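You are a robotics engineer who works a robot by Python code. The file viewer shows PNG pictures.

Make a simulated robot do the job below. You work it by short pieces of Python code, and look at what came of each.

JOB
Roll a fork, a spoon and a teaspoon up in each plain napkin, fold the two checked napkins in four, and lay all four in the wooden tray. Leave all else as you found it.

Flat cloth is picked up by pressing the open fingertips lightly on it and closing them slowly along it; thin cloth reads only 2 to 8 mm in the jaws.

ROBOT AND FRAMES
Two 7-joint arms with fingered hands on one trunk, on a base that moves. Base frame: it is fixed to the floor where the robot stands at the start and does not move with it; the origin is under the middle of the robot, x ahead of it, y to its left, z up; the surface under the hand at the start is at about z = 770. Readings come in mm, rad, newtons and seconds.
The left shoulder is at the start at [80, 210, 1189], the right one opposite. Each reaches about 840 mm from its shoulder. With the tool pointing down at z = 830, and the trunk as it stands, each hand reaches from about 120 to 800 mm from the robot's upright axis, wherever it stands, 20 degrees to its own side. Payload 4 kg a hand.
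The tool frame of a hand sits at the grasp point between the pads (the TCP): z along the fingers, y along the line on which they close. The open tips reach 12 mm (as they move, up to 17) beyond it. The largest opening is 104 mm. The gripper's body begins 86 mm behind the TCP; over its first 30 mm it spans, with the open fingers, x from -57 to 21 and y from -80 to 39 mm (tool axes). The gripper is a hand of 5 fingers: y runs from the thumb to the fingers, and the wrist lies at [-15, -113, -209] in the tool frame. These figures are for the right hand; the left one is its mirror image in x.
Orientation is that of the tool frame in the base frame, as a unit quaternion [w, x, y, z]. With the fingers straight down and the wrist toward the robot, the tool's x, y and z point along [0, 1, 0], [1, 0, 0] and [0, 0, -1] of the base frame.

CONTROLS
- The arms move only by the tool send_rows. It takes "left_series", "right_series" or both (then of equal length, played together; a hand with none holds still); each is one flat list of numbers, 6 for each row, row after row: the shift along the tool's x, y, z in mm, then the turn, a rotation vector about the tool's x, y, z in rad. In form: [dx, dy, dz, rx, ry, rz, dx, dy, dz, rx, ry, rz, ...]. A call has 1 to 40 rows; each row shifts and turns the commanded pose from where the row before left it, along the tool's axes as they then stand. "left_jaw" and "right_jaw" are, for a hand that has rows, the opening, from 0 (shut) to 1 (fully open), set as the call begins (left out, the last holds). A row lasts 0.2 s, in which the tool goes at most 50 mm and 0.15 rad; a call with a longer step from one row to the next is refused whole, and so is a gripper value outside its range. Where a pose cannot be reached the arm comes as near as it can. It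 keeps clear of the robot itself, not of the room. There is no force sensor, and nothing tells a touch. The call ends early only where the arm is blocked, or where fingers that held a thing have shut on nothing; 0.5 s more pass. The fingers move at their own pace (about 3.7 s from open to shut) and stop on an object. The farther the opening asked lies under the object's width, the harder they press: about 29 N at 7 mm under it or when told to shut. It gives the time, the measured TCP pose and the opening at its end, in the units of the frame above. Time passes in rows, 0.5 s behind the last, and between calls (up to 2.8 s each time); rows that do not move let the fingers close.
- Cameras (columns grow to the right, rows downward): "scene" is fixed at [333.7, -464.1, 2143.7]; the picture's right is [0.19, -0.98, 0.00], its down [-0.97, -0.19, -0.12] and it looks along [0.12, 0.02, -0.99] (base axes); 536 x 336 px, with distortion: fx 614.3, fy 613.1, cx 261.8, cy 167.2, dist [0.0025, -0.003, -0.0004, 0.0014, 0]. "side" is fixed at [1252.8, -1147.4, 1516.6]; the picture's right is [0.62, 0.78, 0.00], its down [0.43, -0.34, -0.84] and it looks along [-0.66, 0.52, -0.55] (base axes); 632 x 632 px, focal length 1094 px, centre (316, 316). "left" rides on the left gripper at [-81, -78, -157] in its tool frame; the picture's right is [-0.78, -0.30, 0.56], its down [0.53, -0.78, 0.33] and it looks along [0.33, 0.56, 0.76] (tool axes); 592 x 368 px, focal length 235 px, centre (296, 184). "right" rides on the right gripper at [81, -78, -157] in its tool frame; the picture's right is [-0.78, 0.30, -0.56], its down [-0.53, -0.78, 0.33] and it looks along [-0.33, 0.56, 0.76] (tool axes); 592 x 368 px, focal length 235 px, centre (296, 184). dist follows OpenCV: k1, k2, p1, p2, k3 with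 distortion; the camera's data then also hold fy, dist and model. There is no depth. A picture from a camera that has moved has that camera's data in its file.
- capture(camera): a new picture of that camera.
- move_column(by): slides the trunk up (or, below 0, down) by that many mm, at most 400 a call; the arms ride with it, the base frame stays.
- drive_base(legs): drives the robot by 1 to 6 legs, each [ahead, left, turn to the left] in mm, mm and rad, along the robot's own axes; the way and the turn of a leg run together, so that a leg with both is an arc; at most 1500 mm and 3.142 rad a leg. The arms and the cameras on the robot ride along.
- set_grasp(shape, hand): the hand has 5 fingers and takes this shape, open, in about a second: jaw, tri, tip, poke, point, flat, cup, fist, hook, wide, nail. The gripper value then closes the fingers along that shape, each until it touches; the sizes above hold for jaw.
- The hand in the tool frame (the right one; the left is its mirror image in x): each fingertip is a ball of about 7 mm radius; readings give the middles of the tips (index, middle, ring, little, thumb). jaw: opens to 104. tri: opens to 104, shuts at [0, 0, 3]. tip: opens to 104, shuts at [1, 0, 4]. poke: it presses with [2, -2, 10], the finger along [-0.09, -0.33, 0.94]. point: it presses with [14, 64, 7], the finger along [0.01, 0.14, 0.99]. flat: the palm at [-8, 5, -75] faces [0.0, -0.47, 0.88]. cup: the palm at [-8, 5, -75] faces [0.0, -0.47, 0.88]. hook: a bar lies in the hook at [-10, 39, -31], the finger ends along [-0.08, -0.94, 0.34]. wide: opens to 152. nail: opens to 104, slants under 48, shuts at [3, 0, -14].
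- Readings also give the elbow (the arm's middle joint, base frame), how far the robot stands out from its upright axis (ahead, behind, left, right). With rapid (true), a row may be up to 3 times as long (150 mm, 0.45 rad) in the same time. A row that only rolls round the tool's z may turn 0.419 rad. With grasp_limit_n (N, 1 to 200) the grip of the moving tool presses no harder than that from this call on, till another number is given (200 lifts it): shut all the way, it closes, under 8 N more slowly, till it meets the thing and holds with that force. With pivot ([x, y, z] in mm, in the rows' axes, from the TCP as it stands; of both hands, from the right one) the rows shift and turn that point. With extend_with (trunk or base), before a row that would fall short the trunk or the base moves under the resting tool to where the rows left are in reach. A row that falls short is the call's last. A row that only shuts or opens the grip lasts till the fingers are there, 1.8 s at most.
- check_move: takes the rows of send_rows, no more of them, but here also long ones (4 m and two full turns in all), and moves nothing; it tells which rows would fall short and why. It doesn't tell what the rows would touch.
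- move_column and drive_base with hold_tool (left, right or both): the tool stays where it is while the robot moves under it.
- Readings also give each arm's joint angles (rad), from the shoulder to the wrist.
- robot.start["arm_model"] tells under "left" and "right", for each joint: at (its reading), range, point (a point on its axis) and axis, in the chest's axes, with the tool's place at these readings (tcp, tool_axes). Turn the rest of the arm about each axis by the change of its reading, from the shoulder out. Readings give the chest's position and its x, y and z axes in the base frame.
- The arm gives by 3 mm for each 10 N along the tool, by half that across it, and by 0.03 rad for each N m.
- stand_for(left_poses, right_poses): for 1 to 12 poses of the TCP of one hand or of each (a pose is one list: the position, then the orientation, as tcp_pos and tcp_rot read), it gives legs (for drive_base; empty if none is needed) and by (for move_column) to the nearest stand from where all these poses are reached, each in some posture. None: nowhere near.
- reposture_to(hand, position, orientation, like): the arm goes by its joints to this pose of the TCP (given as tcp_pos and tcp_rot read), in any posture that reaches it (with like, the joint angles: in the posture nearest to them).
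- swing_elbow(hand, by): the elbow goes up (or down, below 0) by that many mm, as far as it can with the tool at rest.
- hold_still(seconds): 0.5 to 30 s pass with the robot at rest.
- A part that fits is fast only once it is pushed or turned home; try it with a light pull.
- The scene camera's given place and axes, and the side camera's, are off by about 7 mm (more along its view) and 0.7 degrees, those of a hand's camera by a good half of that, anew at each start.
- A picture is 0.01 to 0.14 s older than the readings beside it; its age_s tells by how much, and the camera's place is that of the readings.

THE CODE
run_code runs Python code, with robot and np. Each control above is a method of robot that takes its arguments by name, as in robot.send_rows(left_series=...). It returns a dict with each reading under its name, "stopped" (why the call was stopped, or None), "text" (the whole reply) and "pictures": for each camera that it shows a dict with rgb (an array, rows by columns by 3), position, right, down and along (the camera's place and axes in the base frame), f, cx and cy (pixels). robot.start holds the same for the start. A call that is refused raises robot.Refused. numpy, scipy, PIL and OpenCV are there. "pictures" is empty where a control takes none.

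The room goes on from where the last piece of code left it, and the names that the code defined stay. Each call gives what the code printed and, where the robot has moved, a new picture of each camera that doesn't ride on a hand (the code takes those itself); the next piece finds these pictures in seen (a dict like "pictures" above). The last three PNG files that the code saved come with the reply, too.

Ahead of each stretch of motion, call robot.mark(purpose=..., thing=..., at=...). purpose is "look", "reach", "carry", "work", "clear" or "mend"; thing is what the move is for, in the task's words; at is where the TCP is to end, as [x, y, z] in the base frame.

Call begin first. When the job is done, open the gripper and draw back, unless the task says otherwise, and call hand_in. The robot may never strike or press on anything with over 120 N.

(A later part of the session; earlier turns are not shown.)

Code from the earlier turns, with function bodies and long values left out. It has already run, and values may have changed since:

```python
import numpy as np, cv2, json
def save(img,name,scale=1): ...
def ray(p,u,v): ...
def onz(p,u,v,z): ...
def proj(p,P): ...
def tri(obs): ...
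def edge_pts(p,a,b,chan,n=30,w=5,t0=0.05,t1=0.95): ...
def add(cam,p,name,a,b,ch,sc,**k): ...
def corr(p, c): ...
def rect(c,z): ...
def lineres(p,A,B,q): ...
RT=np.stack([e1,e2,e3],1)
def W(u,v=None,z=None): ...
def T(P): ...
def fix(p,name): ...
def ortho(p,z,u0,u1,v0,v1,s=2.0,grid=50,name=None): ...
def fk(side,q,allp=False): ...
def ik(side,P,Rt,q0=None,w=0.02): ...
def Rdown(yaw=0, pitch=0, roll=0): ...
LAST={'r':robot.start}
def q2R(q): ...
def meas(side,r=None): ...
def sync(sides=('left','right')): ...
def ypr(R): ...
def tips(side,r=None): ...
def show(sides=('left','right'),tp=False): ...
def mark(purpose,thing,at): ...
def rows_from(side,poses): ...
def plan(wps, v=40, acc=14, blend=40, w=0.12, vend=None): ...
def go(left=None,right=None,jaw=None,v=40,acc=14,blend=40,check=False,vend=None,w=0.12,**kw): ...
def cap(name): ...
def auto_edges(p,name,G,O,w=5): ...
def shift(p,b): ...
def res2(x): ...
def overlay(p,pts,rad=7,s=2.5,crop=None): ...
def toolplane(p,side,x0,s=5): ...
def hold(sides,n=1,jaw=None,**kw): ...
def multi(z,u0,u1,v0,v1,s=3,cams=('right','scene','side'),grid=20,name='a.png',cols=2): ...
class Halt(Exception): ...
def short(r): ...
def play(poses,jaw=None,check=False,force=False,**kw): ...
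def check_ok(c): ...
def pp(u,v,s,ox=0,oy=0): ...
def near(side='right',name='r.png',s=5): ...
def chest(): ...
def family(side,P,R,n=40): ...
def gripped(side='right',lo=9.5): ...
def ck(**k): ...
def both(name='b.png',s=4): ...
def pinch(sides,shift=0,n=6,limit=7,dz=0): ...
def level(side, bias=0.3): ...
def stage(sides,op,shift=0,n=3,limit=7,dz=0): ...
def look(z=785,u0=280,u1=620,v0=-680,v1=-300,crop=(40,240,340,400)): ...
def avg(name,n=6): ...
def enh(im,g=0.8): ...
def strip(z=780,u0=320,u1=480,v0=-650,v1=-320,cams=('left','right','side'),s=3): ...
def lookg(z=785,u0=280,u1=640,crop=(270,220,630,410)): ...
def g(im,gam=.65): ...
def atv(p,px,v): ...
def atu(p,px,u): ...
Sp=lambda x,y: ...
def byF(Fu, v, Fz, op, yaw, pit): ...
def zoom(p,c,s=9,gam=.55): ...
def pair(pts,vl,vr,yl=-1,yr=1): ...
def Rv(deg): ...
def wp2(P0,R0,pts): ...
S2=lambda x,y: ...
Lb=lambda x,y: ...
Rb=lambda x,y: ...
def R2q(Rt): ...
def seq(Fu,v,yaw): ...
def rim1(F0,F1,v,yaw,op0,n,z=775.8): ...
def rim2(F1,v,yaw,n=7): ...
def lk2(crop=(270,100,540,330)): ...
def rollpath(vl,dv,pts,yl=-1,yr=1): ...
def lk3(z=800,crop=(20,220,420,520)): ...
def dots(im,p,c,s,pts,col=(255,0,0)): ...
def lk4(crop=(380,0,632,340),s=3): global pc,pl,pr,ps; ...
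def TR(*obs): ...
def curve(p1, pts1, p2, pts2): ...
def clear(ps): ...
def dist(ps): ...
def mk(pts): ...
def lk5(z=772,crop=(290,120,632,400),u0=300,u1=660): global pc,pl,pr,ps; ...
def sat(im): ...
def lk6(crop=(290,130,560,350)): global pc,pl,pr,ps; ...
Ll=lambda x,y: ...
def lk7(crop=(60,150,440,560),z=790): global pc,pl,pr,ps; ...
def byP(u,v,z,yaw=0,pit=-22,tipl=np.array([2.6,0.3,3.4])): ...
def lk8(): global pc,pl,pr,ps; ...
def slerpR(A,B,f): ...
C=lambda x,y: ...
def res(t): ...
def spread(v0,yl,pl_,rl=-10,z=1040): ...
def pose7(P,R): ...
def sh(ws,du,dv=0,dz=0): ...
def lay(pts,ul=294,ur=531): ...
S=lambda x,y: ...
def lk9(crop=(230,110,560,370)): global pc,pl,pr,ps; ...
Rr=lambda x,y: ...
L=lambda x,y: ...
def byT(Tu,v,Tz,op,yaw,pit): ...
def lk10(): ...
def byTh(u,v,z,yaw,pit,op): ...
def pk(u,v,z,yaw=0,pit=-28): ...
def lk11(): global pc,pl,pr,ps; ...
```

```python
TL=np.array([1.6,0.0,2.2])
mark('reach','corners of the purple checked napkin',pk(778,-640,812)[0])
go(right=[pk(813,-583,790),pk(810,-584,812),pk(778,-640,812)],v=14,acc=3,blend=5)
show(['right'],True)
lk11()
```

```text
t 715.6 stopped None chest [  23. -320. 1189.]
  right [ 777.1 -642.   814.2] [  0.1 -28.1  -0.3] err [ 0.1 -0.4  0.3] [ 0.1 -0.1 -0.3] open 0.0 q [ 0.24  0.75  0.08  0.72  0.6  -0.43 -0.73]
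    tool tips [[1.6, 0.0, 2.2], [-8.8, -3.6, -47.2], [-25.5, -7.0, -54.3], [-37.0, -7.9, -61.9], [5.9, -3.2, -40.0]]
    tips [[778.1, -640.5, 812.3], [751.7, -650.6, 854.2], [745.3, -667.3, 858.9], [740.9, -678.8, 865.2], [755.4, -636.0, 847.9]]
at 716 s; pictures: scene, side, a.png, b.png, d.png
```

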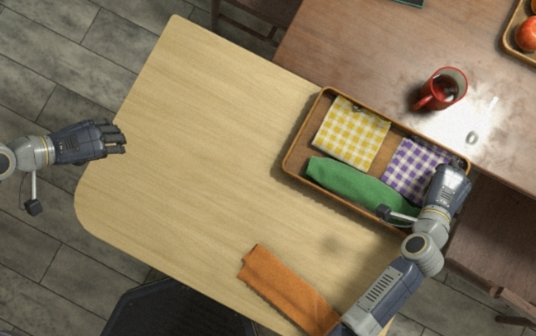

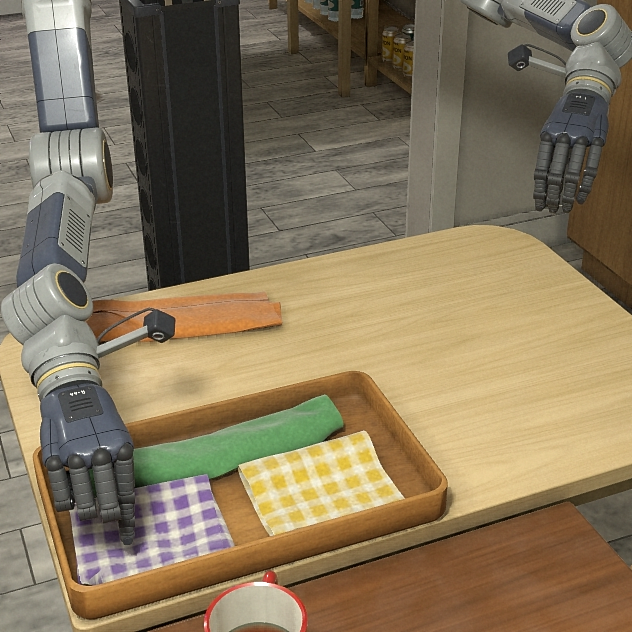

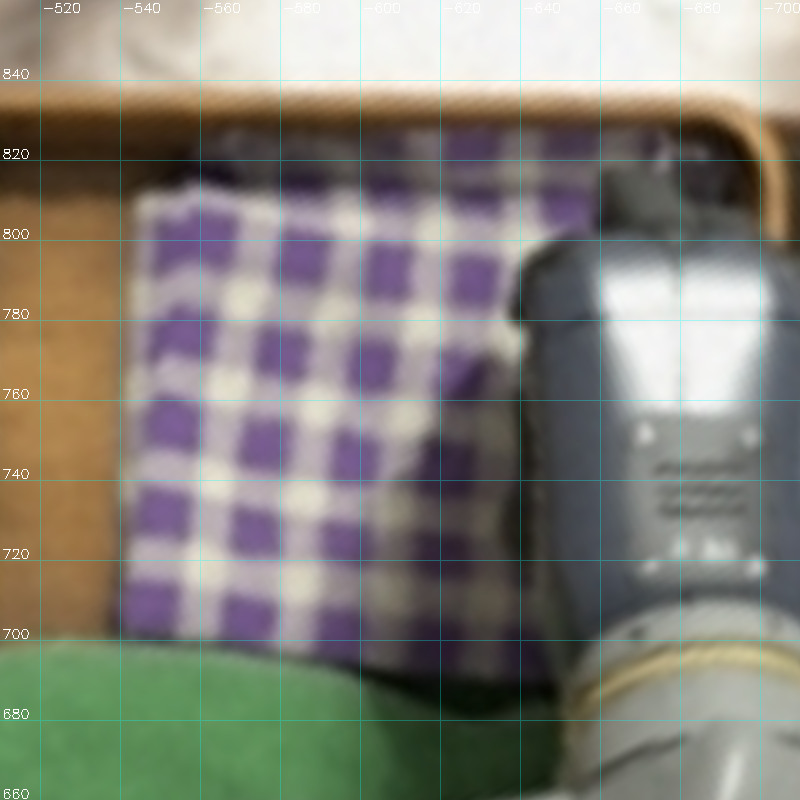

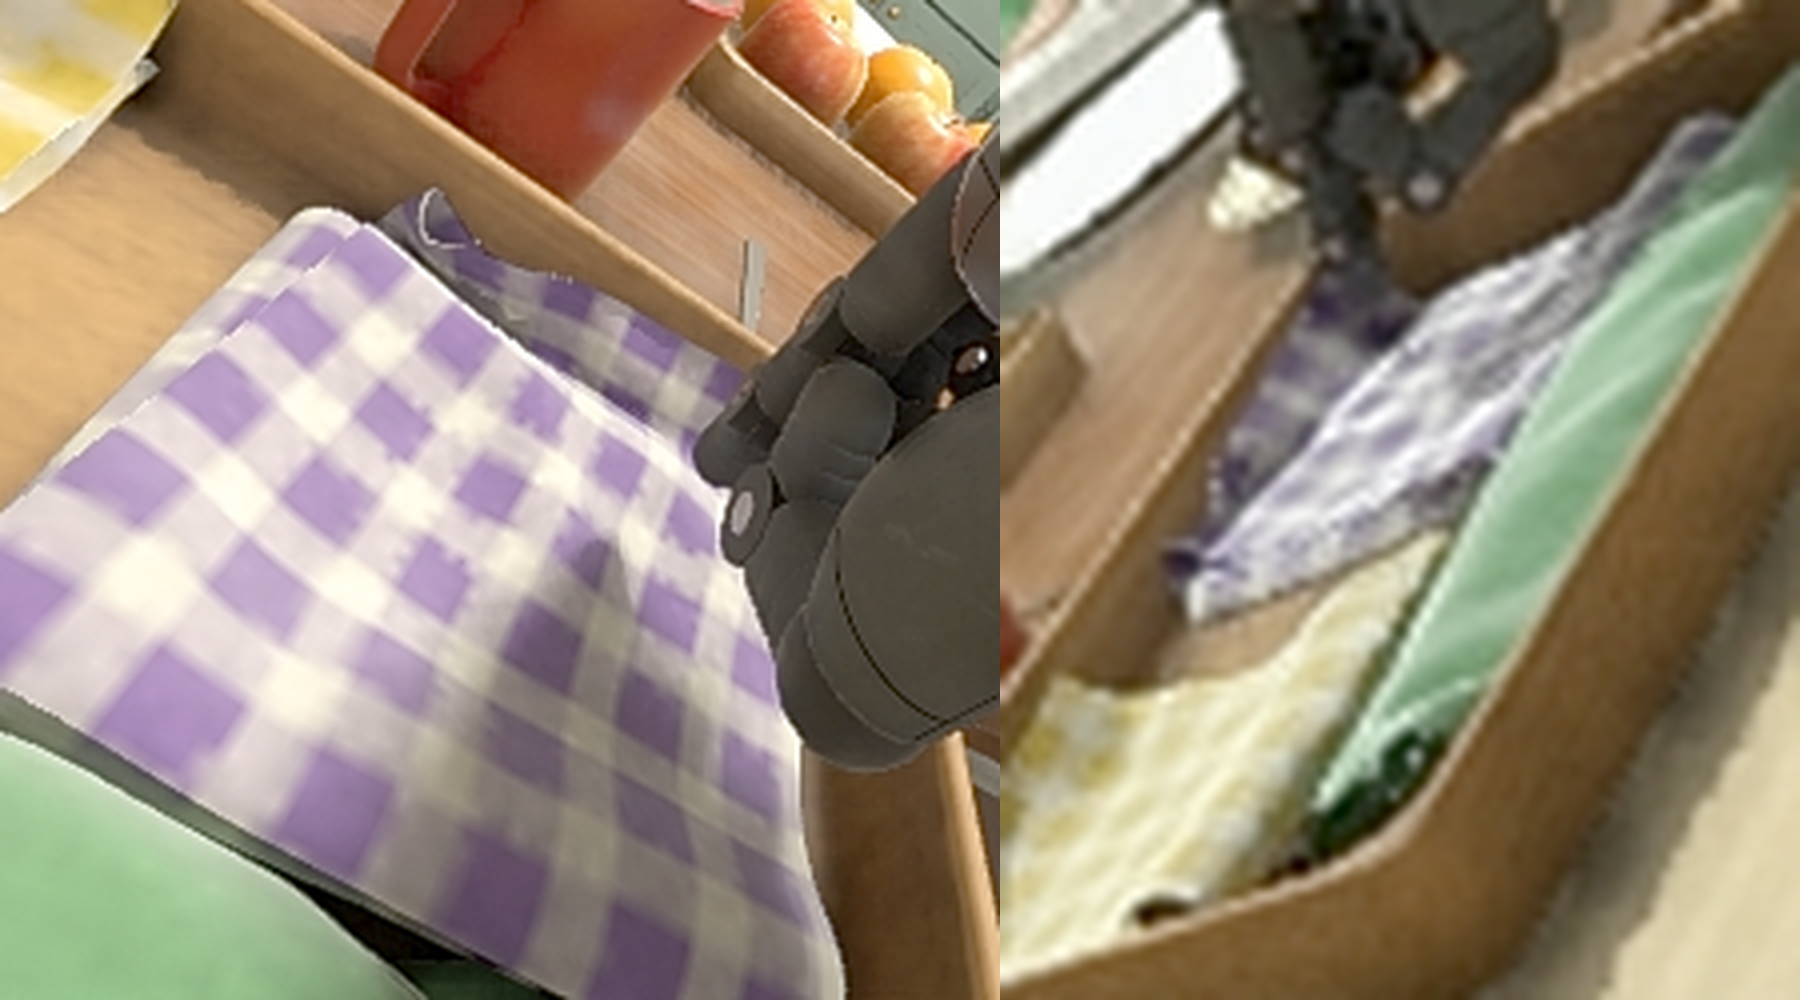

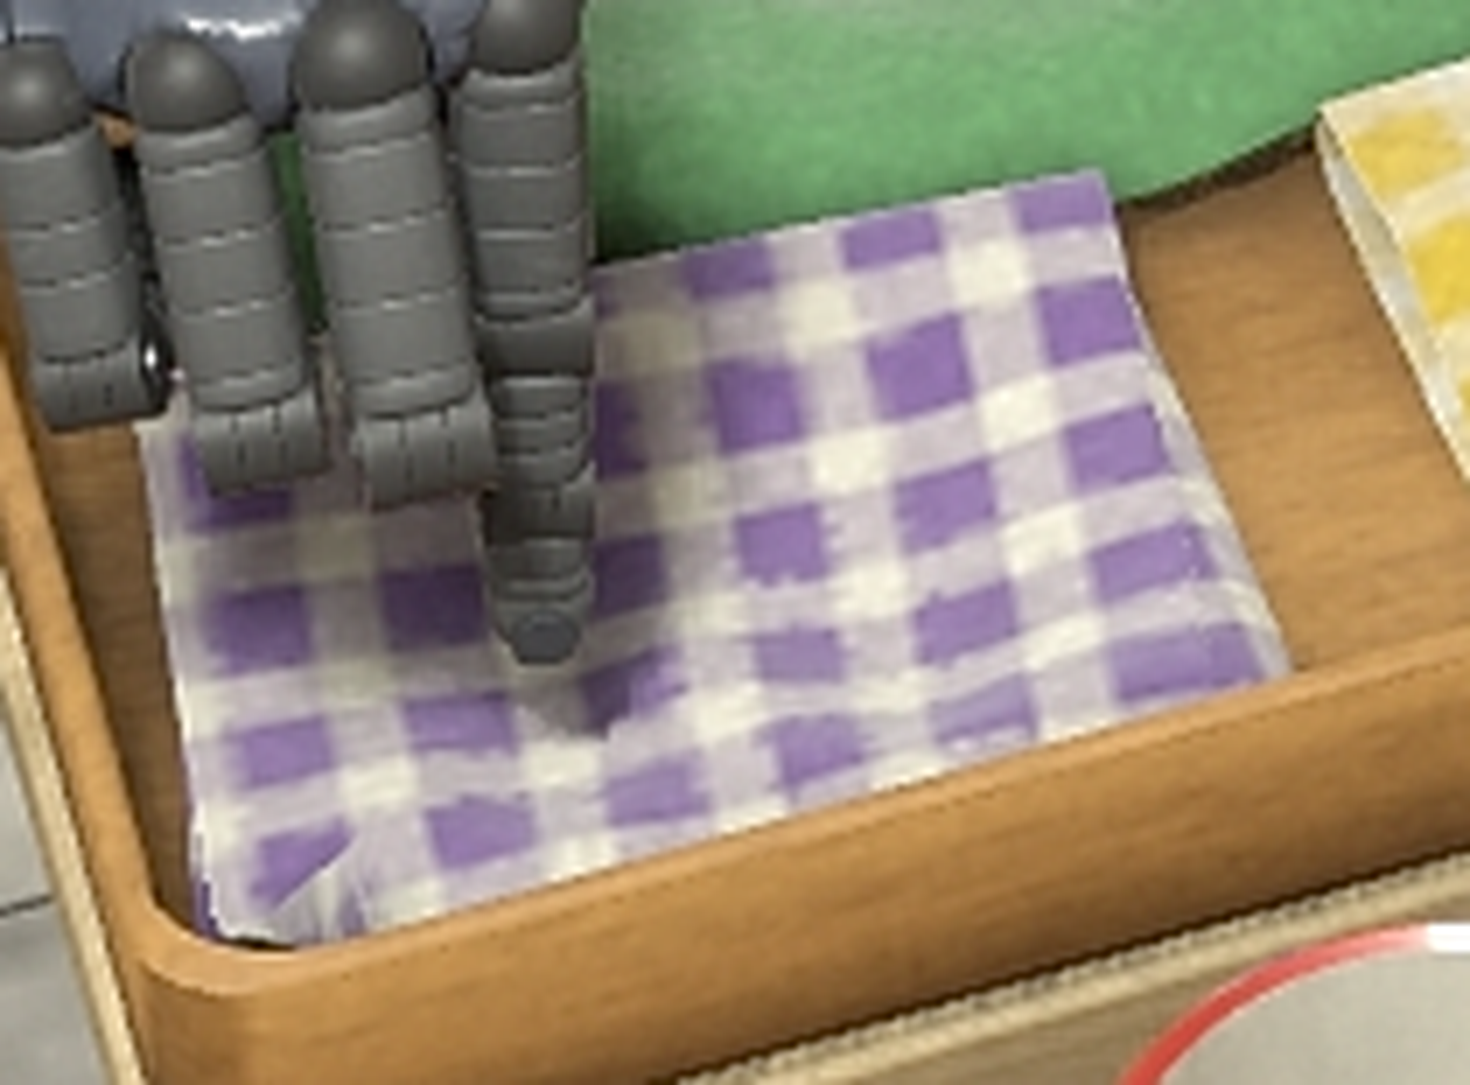

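```python
mark('work','purple checked napkin',pk(816.5,-663,789)[0])
go(right=[pk(792,-655,799.5),pk(816.5,-663,799)],v=8,acc=4,blend=8,vend=2)
show(['right'],True)
go(right=[pk(816.5,-663,788.5)],v=4,acc=3)
show(['right'],True)
mark('clear','purple checked napkin',pk(700,-625,862)[0])
go(right=[pk(813,-662,790),pk(808,-660,815),pk(770,-645,850),pk(700,-625,862)],v=22,acc=3,blend=12)
show(['right'],True)
lk11()
```

```text
t 717.9 stopped None chest [  23. -320. 1189.]
  right [ 815.9 -665.   801.2] [  0.  -28.1  -0.2] err [ 0.4 -0.4  0.3] [ 0.  -0.1 -0.2] open 0.0 q [ 0.28  1.02  0.12  0.22  1.08 -0.29 -1.3 ]
    tool tips [[2.8, -1.0, 2.4], [-8.8, -3.6, -47.2], [-25.5, -7.0, -54.3], [-37.0, -7.9, -61.9], [5.9, -3.2, -40.0]]
    tips [[816.1, -662.2, 798.6], [790.5, -673.7, 841.2], [784.1, -690.3, 845.9], [779.7, -701.8, 852.2], [794.2, -659.0, 835.0]]
t 719.2 stopped None chest [  23. -320. 1189.]
  right [ 816.1 -665.   790.8] [  0.  -28.2  -0.3] err [ 0.7 -0.4  0.4] [ 0.  -0.2 -0.3] open 0.0 q [ 0.28  1.06  0.22  0.11  1.22 -0.27 -1.54]
    tool tips [[1.7, -0.6, 3.4], [-8.8, -3.6, -47.2], [-25.5, -7.0, -54.3], [-37.0, -7.9, -61.9], [5.9, -3.2, -40.0]]
    tips [[817.2, -663.3, 787.5], [790.7, -673.5, 830.8], [784.3, -690.2, 835.5], [779.9, -701.6, 841.8], [794.5, -658.9, 824.5]]
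t 722.9 stopped None chest [  23. -320. 1189.]
  right [ 698.7 -627.   864. ] [  0.  -28.2  -0.3] err [-0.3 -0.4  0.1] [ 0.  -0.2 -0.3] open 0.0 q [ 0.24  0.48  0.06  1.3   0.39 -0.7  -0.45]
    tool tips [[1.7, -0.6, 3.4], [-8.8, -3.6, -47.2], [-25.5, -7.0, -54.3], [-37.0, -7.9, -61.9], [5.9, -3.2, -40.0]]
    tips [[699.8, -625.4, 860.7], [673.2, -635.6, 904.0], [666.8, -652.3, 908.7], [662.4, -663.7, 915.0], [677.0, -620.9, 897.7]]
at 723 s; pictures: scene, side, a.png, b.png, d.png
```

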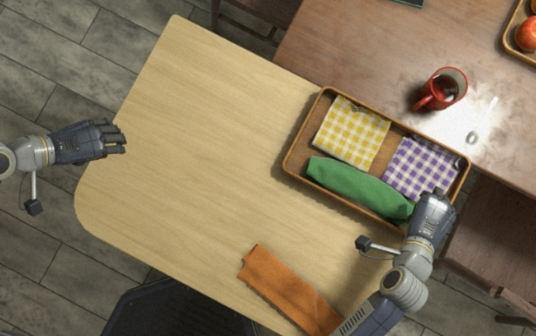

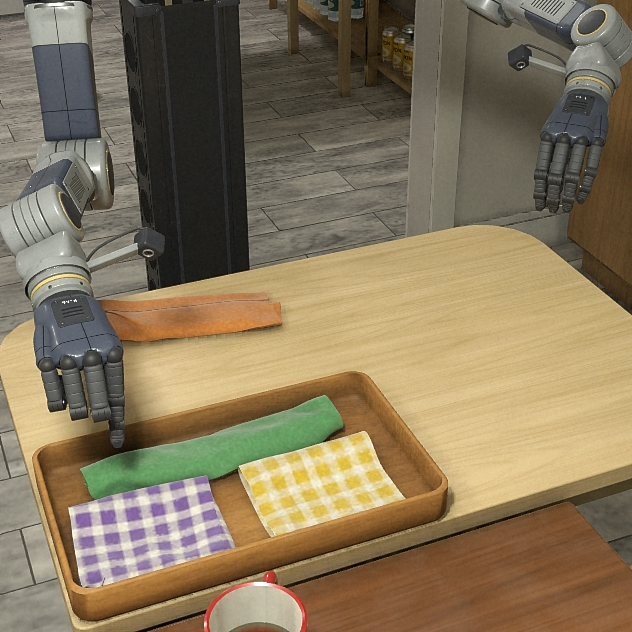

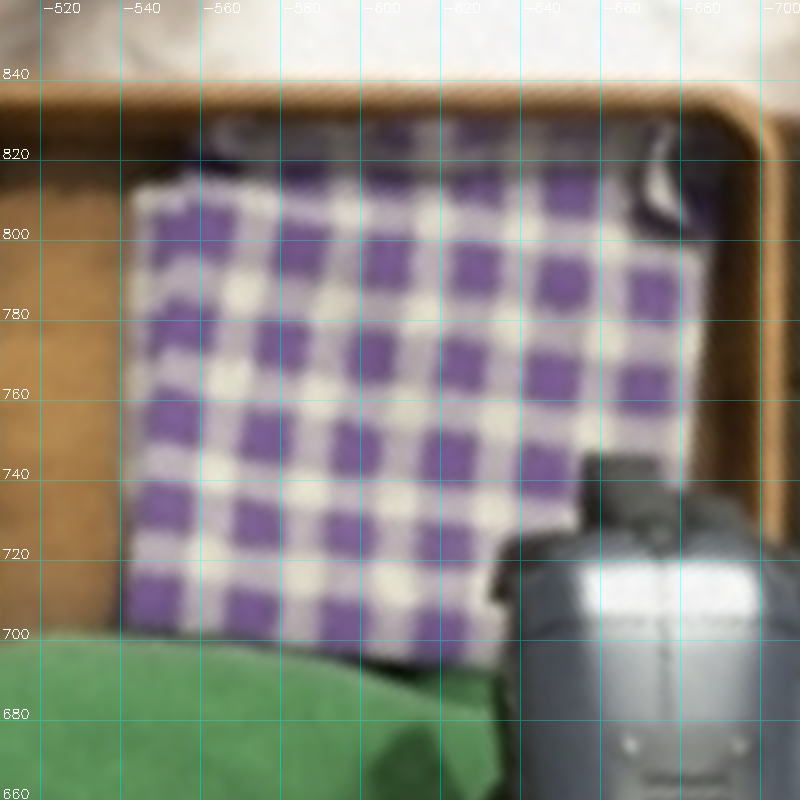

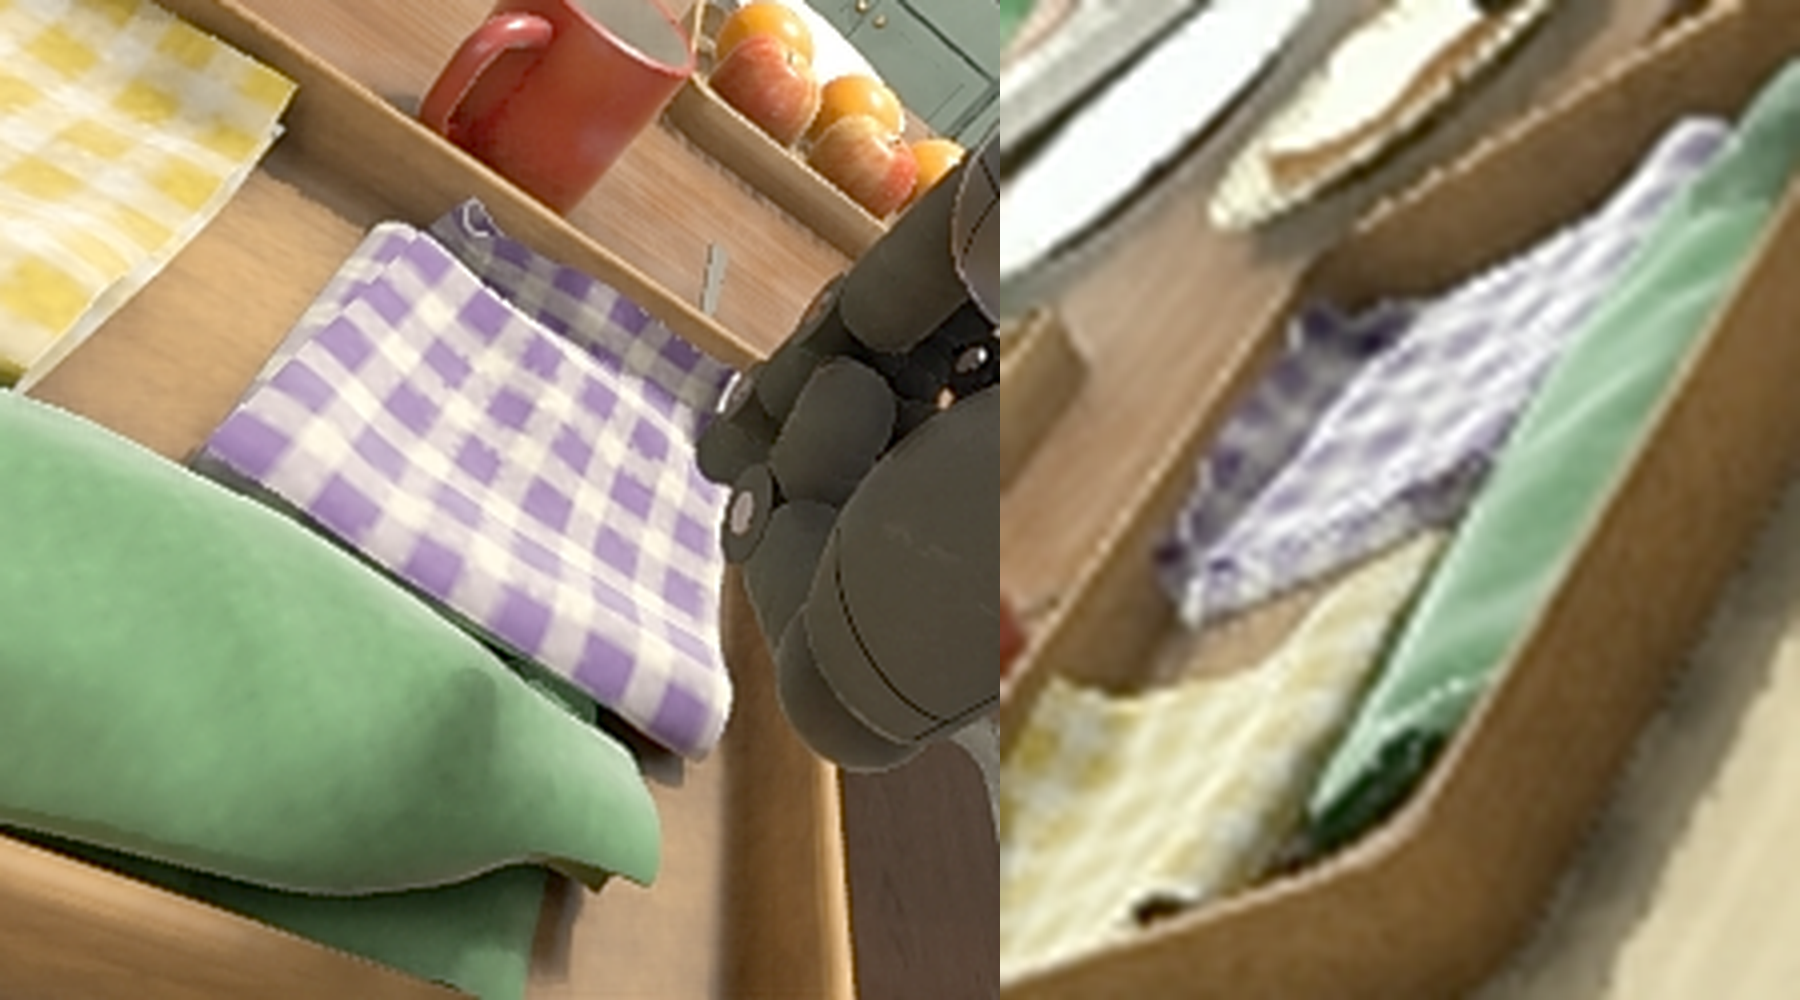

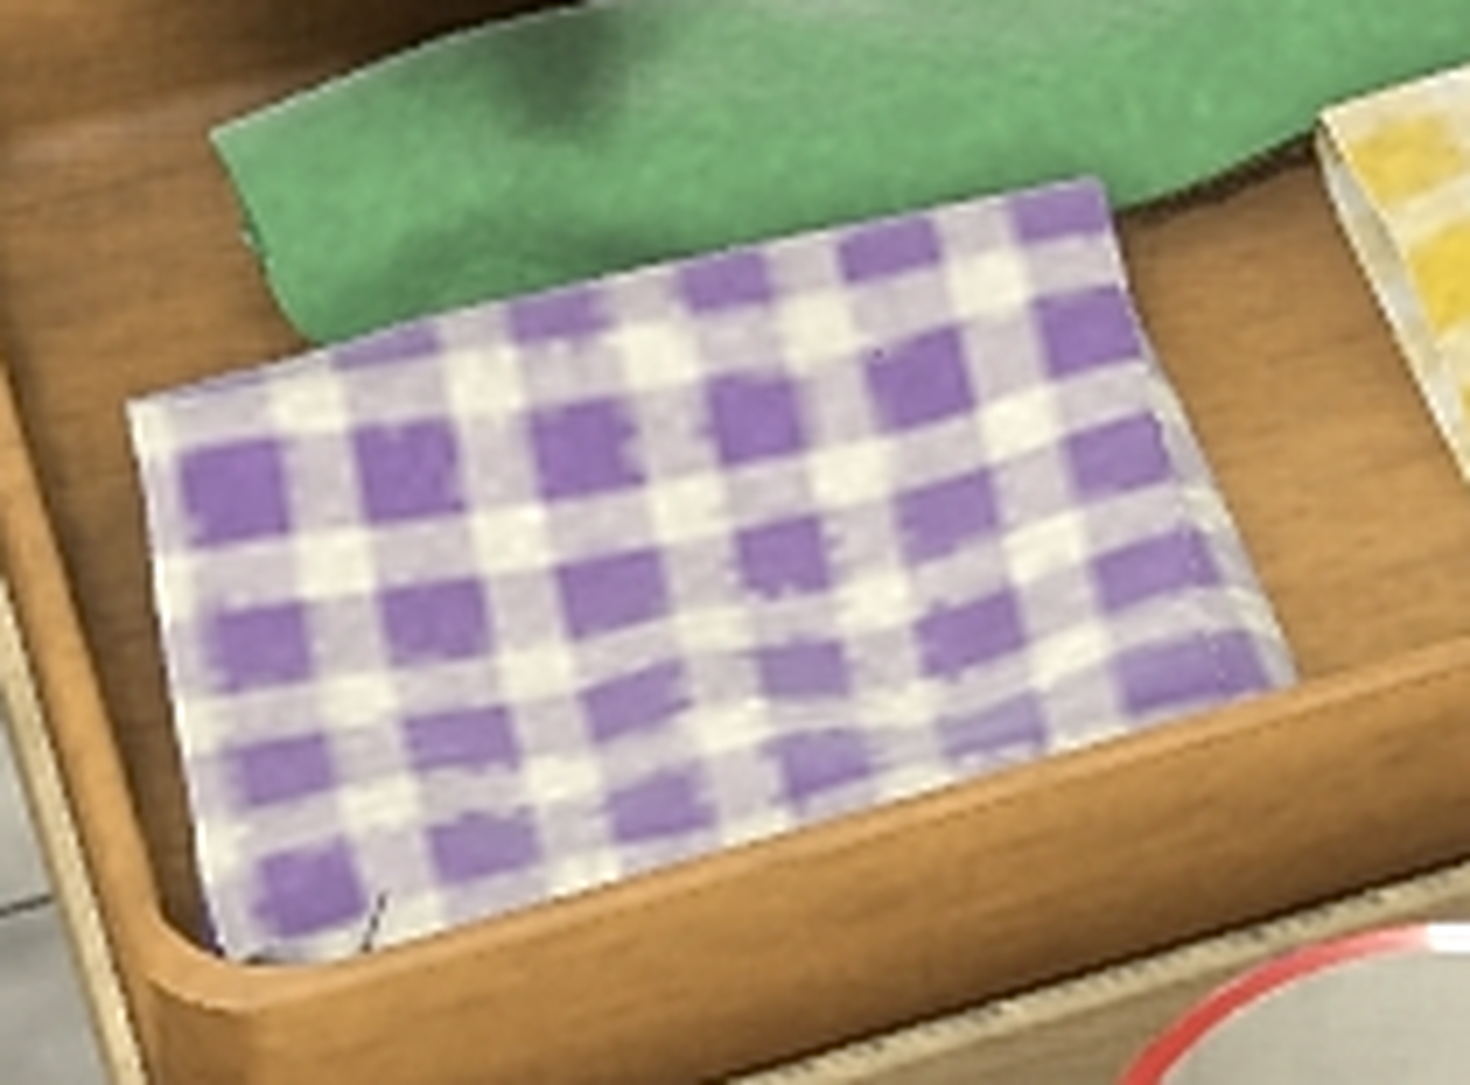

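```python
pl=avg('left',2);pr=avg('right',2);ps=avg('side',3);pc=avg('scene',3)
ortho(pc,778,280,500,-680,-310,3.4,name='a.png',grid=20)
save(zoom(ps,(50,270,300,370),6,.85),'d.png')
save(zoom(pl,(460,0,592,80),10,.75),'b.png')
```

```text
at 723 s; pictures: a.png, d.png, b.png
```

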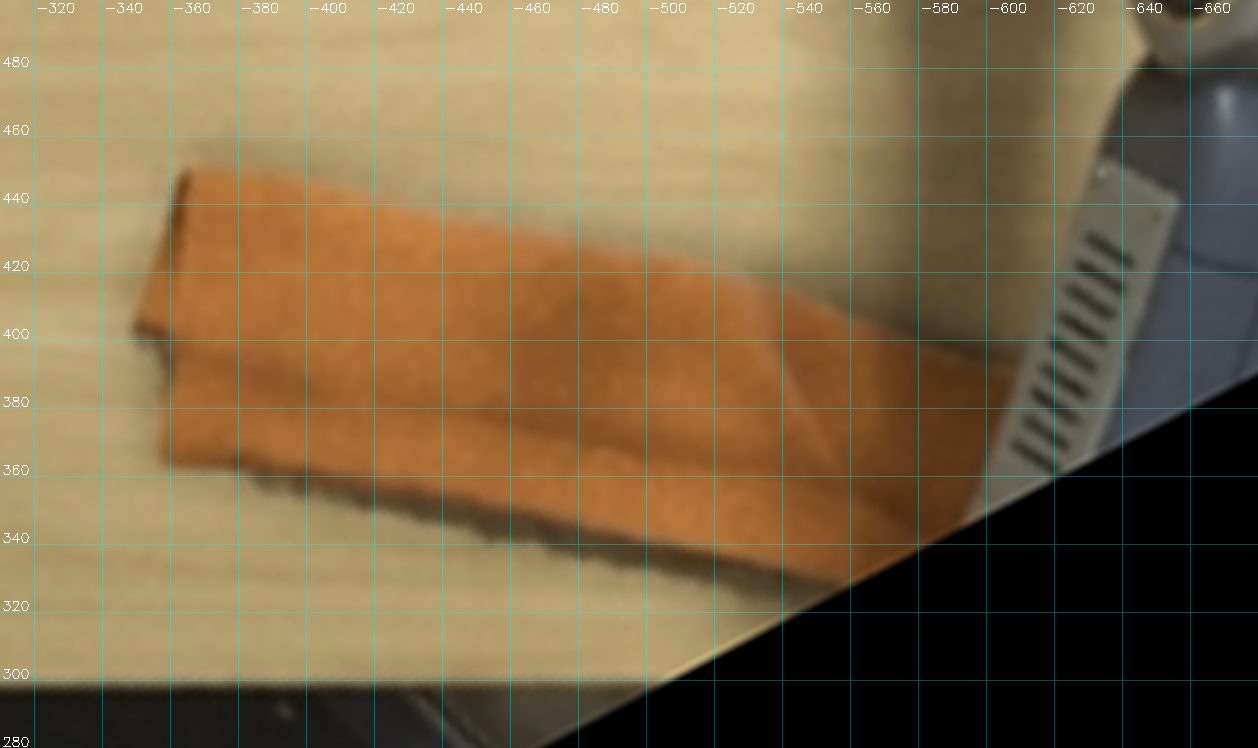

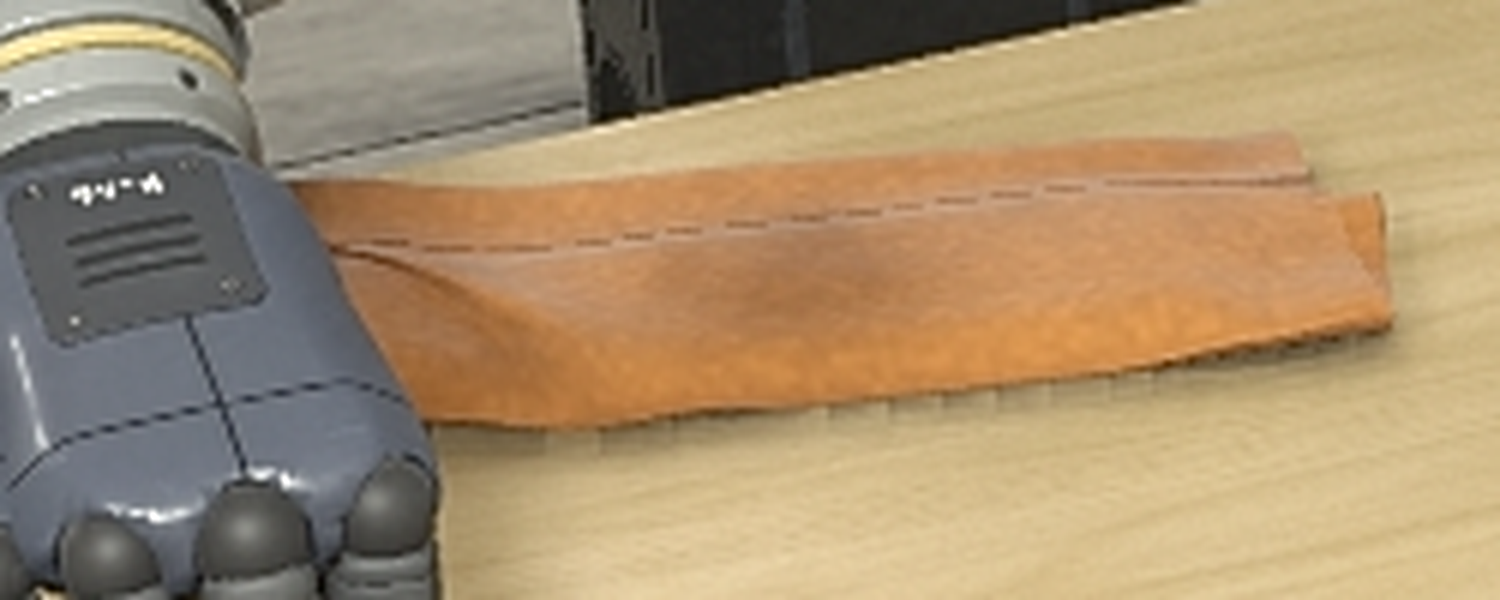

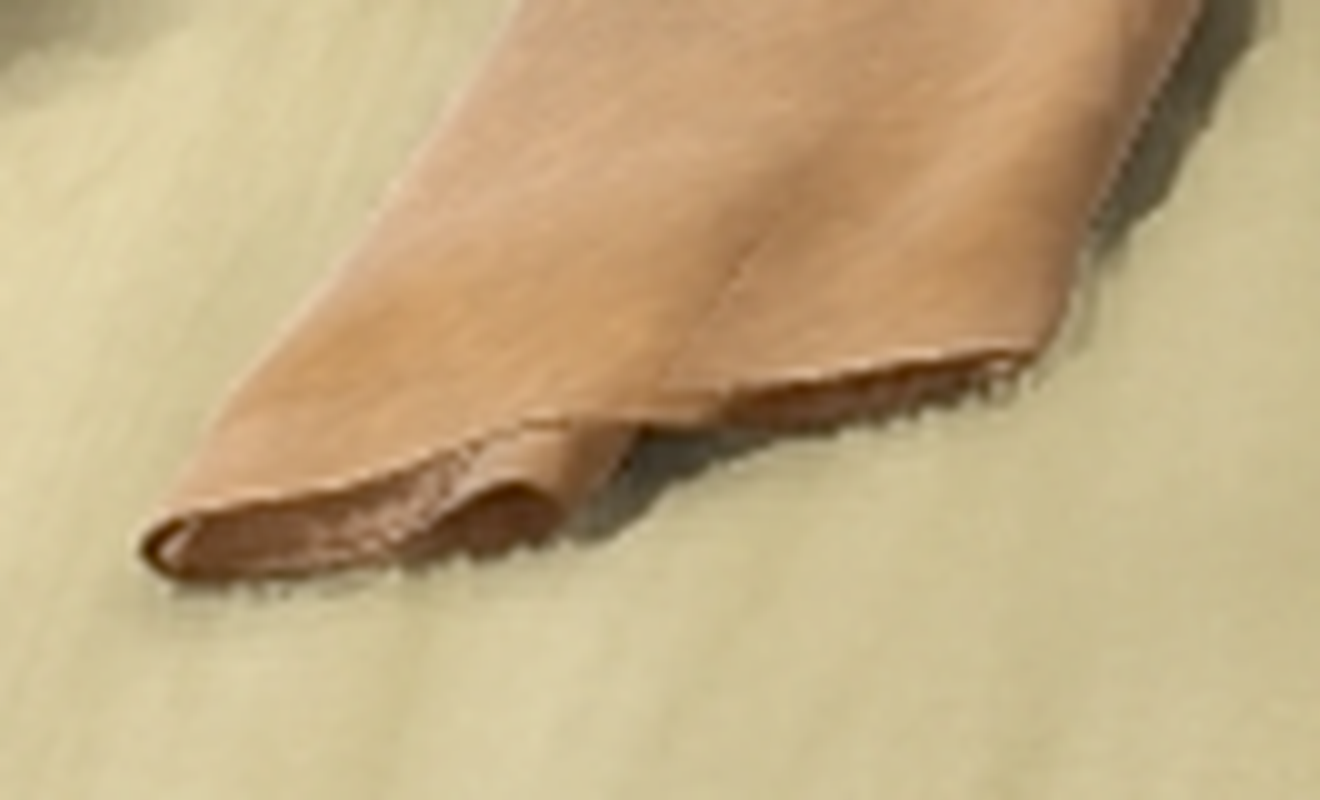

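```python
def pose(P,R): 
    return [float(x) for x in W(P)]+[float(x) for x in R2q(RT@R)]
r=LAST['r'];print(r['right_tcp_pos'],r['right_tcp_rot'],np.round(pose(*meas('right')),3))
L=[((425,-380,783),Rdown(-13,-0.5)),((425,-380,870),Rdown(-13,-5)),((800,-401,875),Rdown(-1,-18)),((730,-401,801),Rdown(-1,-8))]
Rr=[((370,-600,783),Rdown(-13,-0.5)),((370,-600,870),Rdown(-13,-5)),((800,-628,875),Rdown(1,-18)),((730,-628,801),Rdown(1,-8))]
s=robot.stand_for(left_poses=[pose(*p) for p in L],right_poses=[pose(*p) for p in Rr]);print(s['text'])
```

```text
[495.8, -797.2, 864.0] [0.196, 0.776, 0.582, 0.144] [ 495.8   -797.2    864.       0.214    0.85     0.467    0.115]
legs: [[75.0, -150.0, 0.0]]
by: 0.0
at 723 s; pictures: scene, side
```

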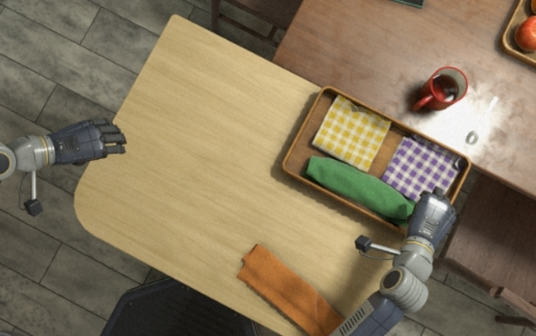

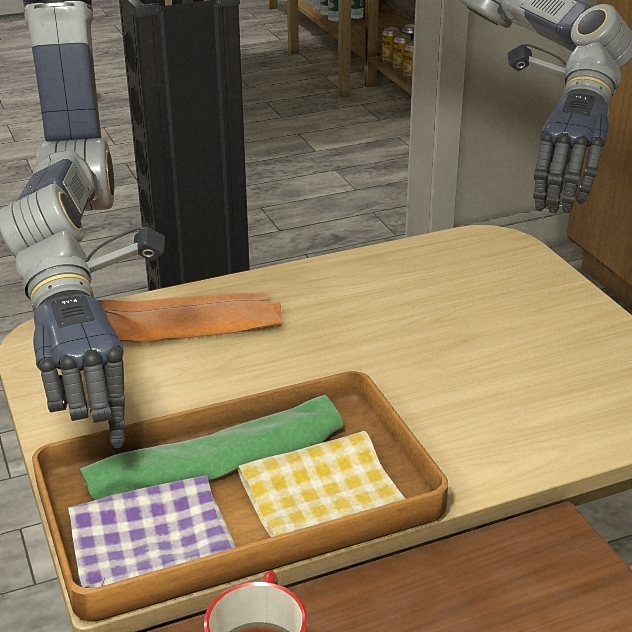

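```python
def pose(P,R): 
    return [float(x) for x in W(P)]+R2q(R)
s=robot.stand_for(left_poses=[pose(*p) for p in L],right_poses=[pose(*p) for p in Rr]);print(s['text'])
def ckw(**wp):
    a={s+'_series':rows_from(s,[(np.array(p,float),R) for p,R in w]) for s,w in wp.items()}
    c=robot.check_move(**a);print([l for l in c['text'].split('\n') if 'fingertips' not in l])
ckw(left=[((425,-380,870),Rdown(-13,-5))]+L)
ckw(right=[((370,-600,870),Rdown(-13,-5))]+Rr)
for pit in (-18,-25,-32):
  for uu in (770,785,800):
    print(pit,uu,end=' ');ckw(left=[((425,-380,870),Rdown(-13,-5)),((uu,-401,865),Rdown(-1,pit)),((730,-401,803),Rdown(-1,pit+6))])
print({k:v for k,v in LAST['r'].items() if 'stand' in k or 'out' in k or 'elbow' in k})
```

```text
legs: [[225.0, 0.0, 0.0]]
by: 100.0
['left hand would fall short: row 4, 5 (row 4: joint 4 at its end (1 is at the shoulder); short by 16.0 mm and 0.017 rad; another posture of the arm reaches the last pose; with extend_with the robot looks for a place from which the rows are in reach)']
['every row is in reach']
-18 770 ['every row is in reach']
-18 785 ['left hand would fall short: row 2 (row 2: joint 4 at its end (1 is at the shoulder); short by 4.0 mm and 0.0 rad; another posture of the arm reaches the last pose; with extend_with the robot looks for a place from which the rows are in reach)']
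-18 800 ['left hand would fall short: row 2 (row 2: joint 4 at its end (1 is at the shoulder); short by 19.0 mm and 0.017 rad; another posture of the arm reaches the last pose; with extend_with the robot looks for a place from which the rows are in reach)']
-25 770 ['every row is in reach']
-25 785 ['every row is in reach']
-25 800 ['left hand would fall short: row 2 (row 2: joint 4 at its end (1 is at the shoulder); short by 8.0 mm and 0.0 rad; another posture of the arm reaches the last pose; with extend_with the robot looks for a place from which the rows are in reach)']
-32 770 ['every row is in reach']
-32 785 ['every row is in reach']
-32 800 ['every row is in reach']
{'left_elbow': [97.0, 120.0, 1030.0], 'right_elbow': [56.0, -597.0, 915.0], "right joints allow a turn about the tool's z of": [2.793, -2.094], 'stands out': [700.0, 270.0, 530.0, 370.0]}
at 723 s; pictures: scene, side
```

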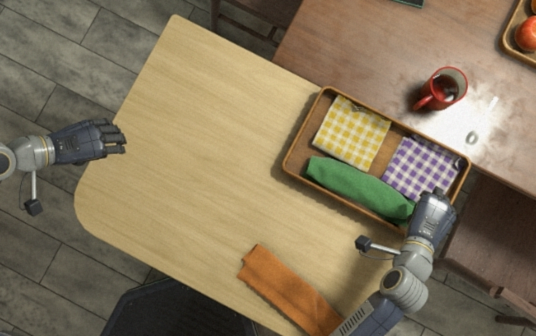

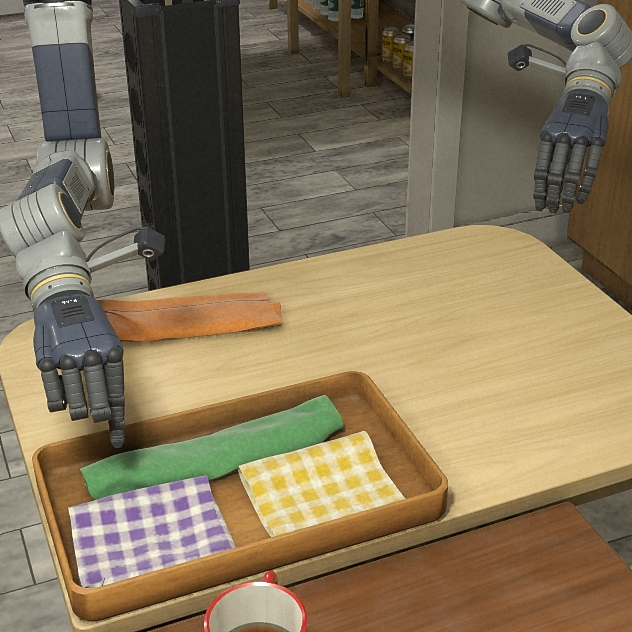

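```python
mark('reach','orange roll',(372,-600,850))
r=robot.set_grasp(shape='jaw',hand='right');LAST['r']=r;sync(['right'])
wl=[((450,-200,885),Rdown(-28,-12)),((424,-378,845),Rdown(-13,-2))]
wr=[((520,-615,880),Rdown(-6,-14)),((372,-600,845),Rdown(-13,-2))]
print(ck(left=wl,right=wr,v=36,acc=8),clear(plan(dict(left=wl,right=wr),36,8)))
go(left=wl,right=wr,jaw={'left':62,'right':62},v=36,acc=8,blend=80,grasp_limit_n=14)
show(tp=True)
def lk12(crop=(20,250,330,380),s=5):
    global pl,pr,ps,pc
    pl=avg('left',2);pr=avg('right',2);ps=avg('side',2);pc=avg('scene',2)
    save(np.hstack([g(pl['rgb'],.75),g(pr['rgb'],.75)]),'b.png',1.5)
    save(zoom(ps,crop,s,.85),'d.png')
lk12()
a=ortho(pl,776,320,500,-440,-320,4,grid=20);b=ortho(pr,776,280,460,-660,-540,4,grid=20)
save(np.hstack([g(a,.8),g(b,.8)]),'a.png',1.4)
```

```text
(14, ['every row is in reach']) [492. 472. 443. 405. 363. 322. 276. 224. 172. 122.  78.  46.  27.  18.]
t 728.6 stopped None chest [  22. -322. 1188.]
  left [ 424.3 -378.   844.1] [-13.3  -2.3   0.3] err [ 0.3 -0.  -0.9] [-0.3 -0.3  0.3] open 61.0 q [-1.58  0.35  0.9   1.82 -0.52 -1.36  0.3 ]
    tool tips [[-5.4, 37.9, 3.5], [11.4, 37.4, 4.7], [26.4, 37.9, 0.1], [43.6, 40.8, -11.4], [-0.6, -38.4, 2.7]]
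    tips [[460.1, -392.0, 842.1], [463.5, -375.6, 840.9], [467.3, -361.0, 845.6], [473.6, -344.9, 857.3], [387.0, -369.8, 839.9]]
  right [ 372.4 -600.2  844.4] [-12.9  -1.7   0.2] err [ 0.4 -0.2 -0.6] [0.1 0.3 0.2] open 62.5 q [ 0.26 -0.29  0.1   2.29  0.11 -1.33 -0.1 ]
    tool tips [[6.0, 38.3, 4.5], [-11.1, 38.0, 4.6], [-26.4, 38.9, 0.8], [-42.8, 40.4, -12.0], [0.4, -39.4, 3.1]]
    tips [[411.2, -602.9, 841.1], [407.1, -619.5, 840.9], [404.5, -634.6, 844.7], [401.9, -650.9, 857.5], [334.2, -591.0, 840.1]]
at 729 s; pictures: scene, side, b.png, d.png, a.png
```

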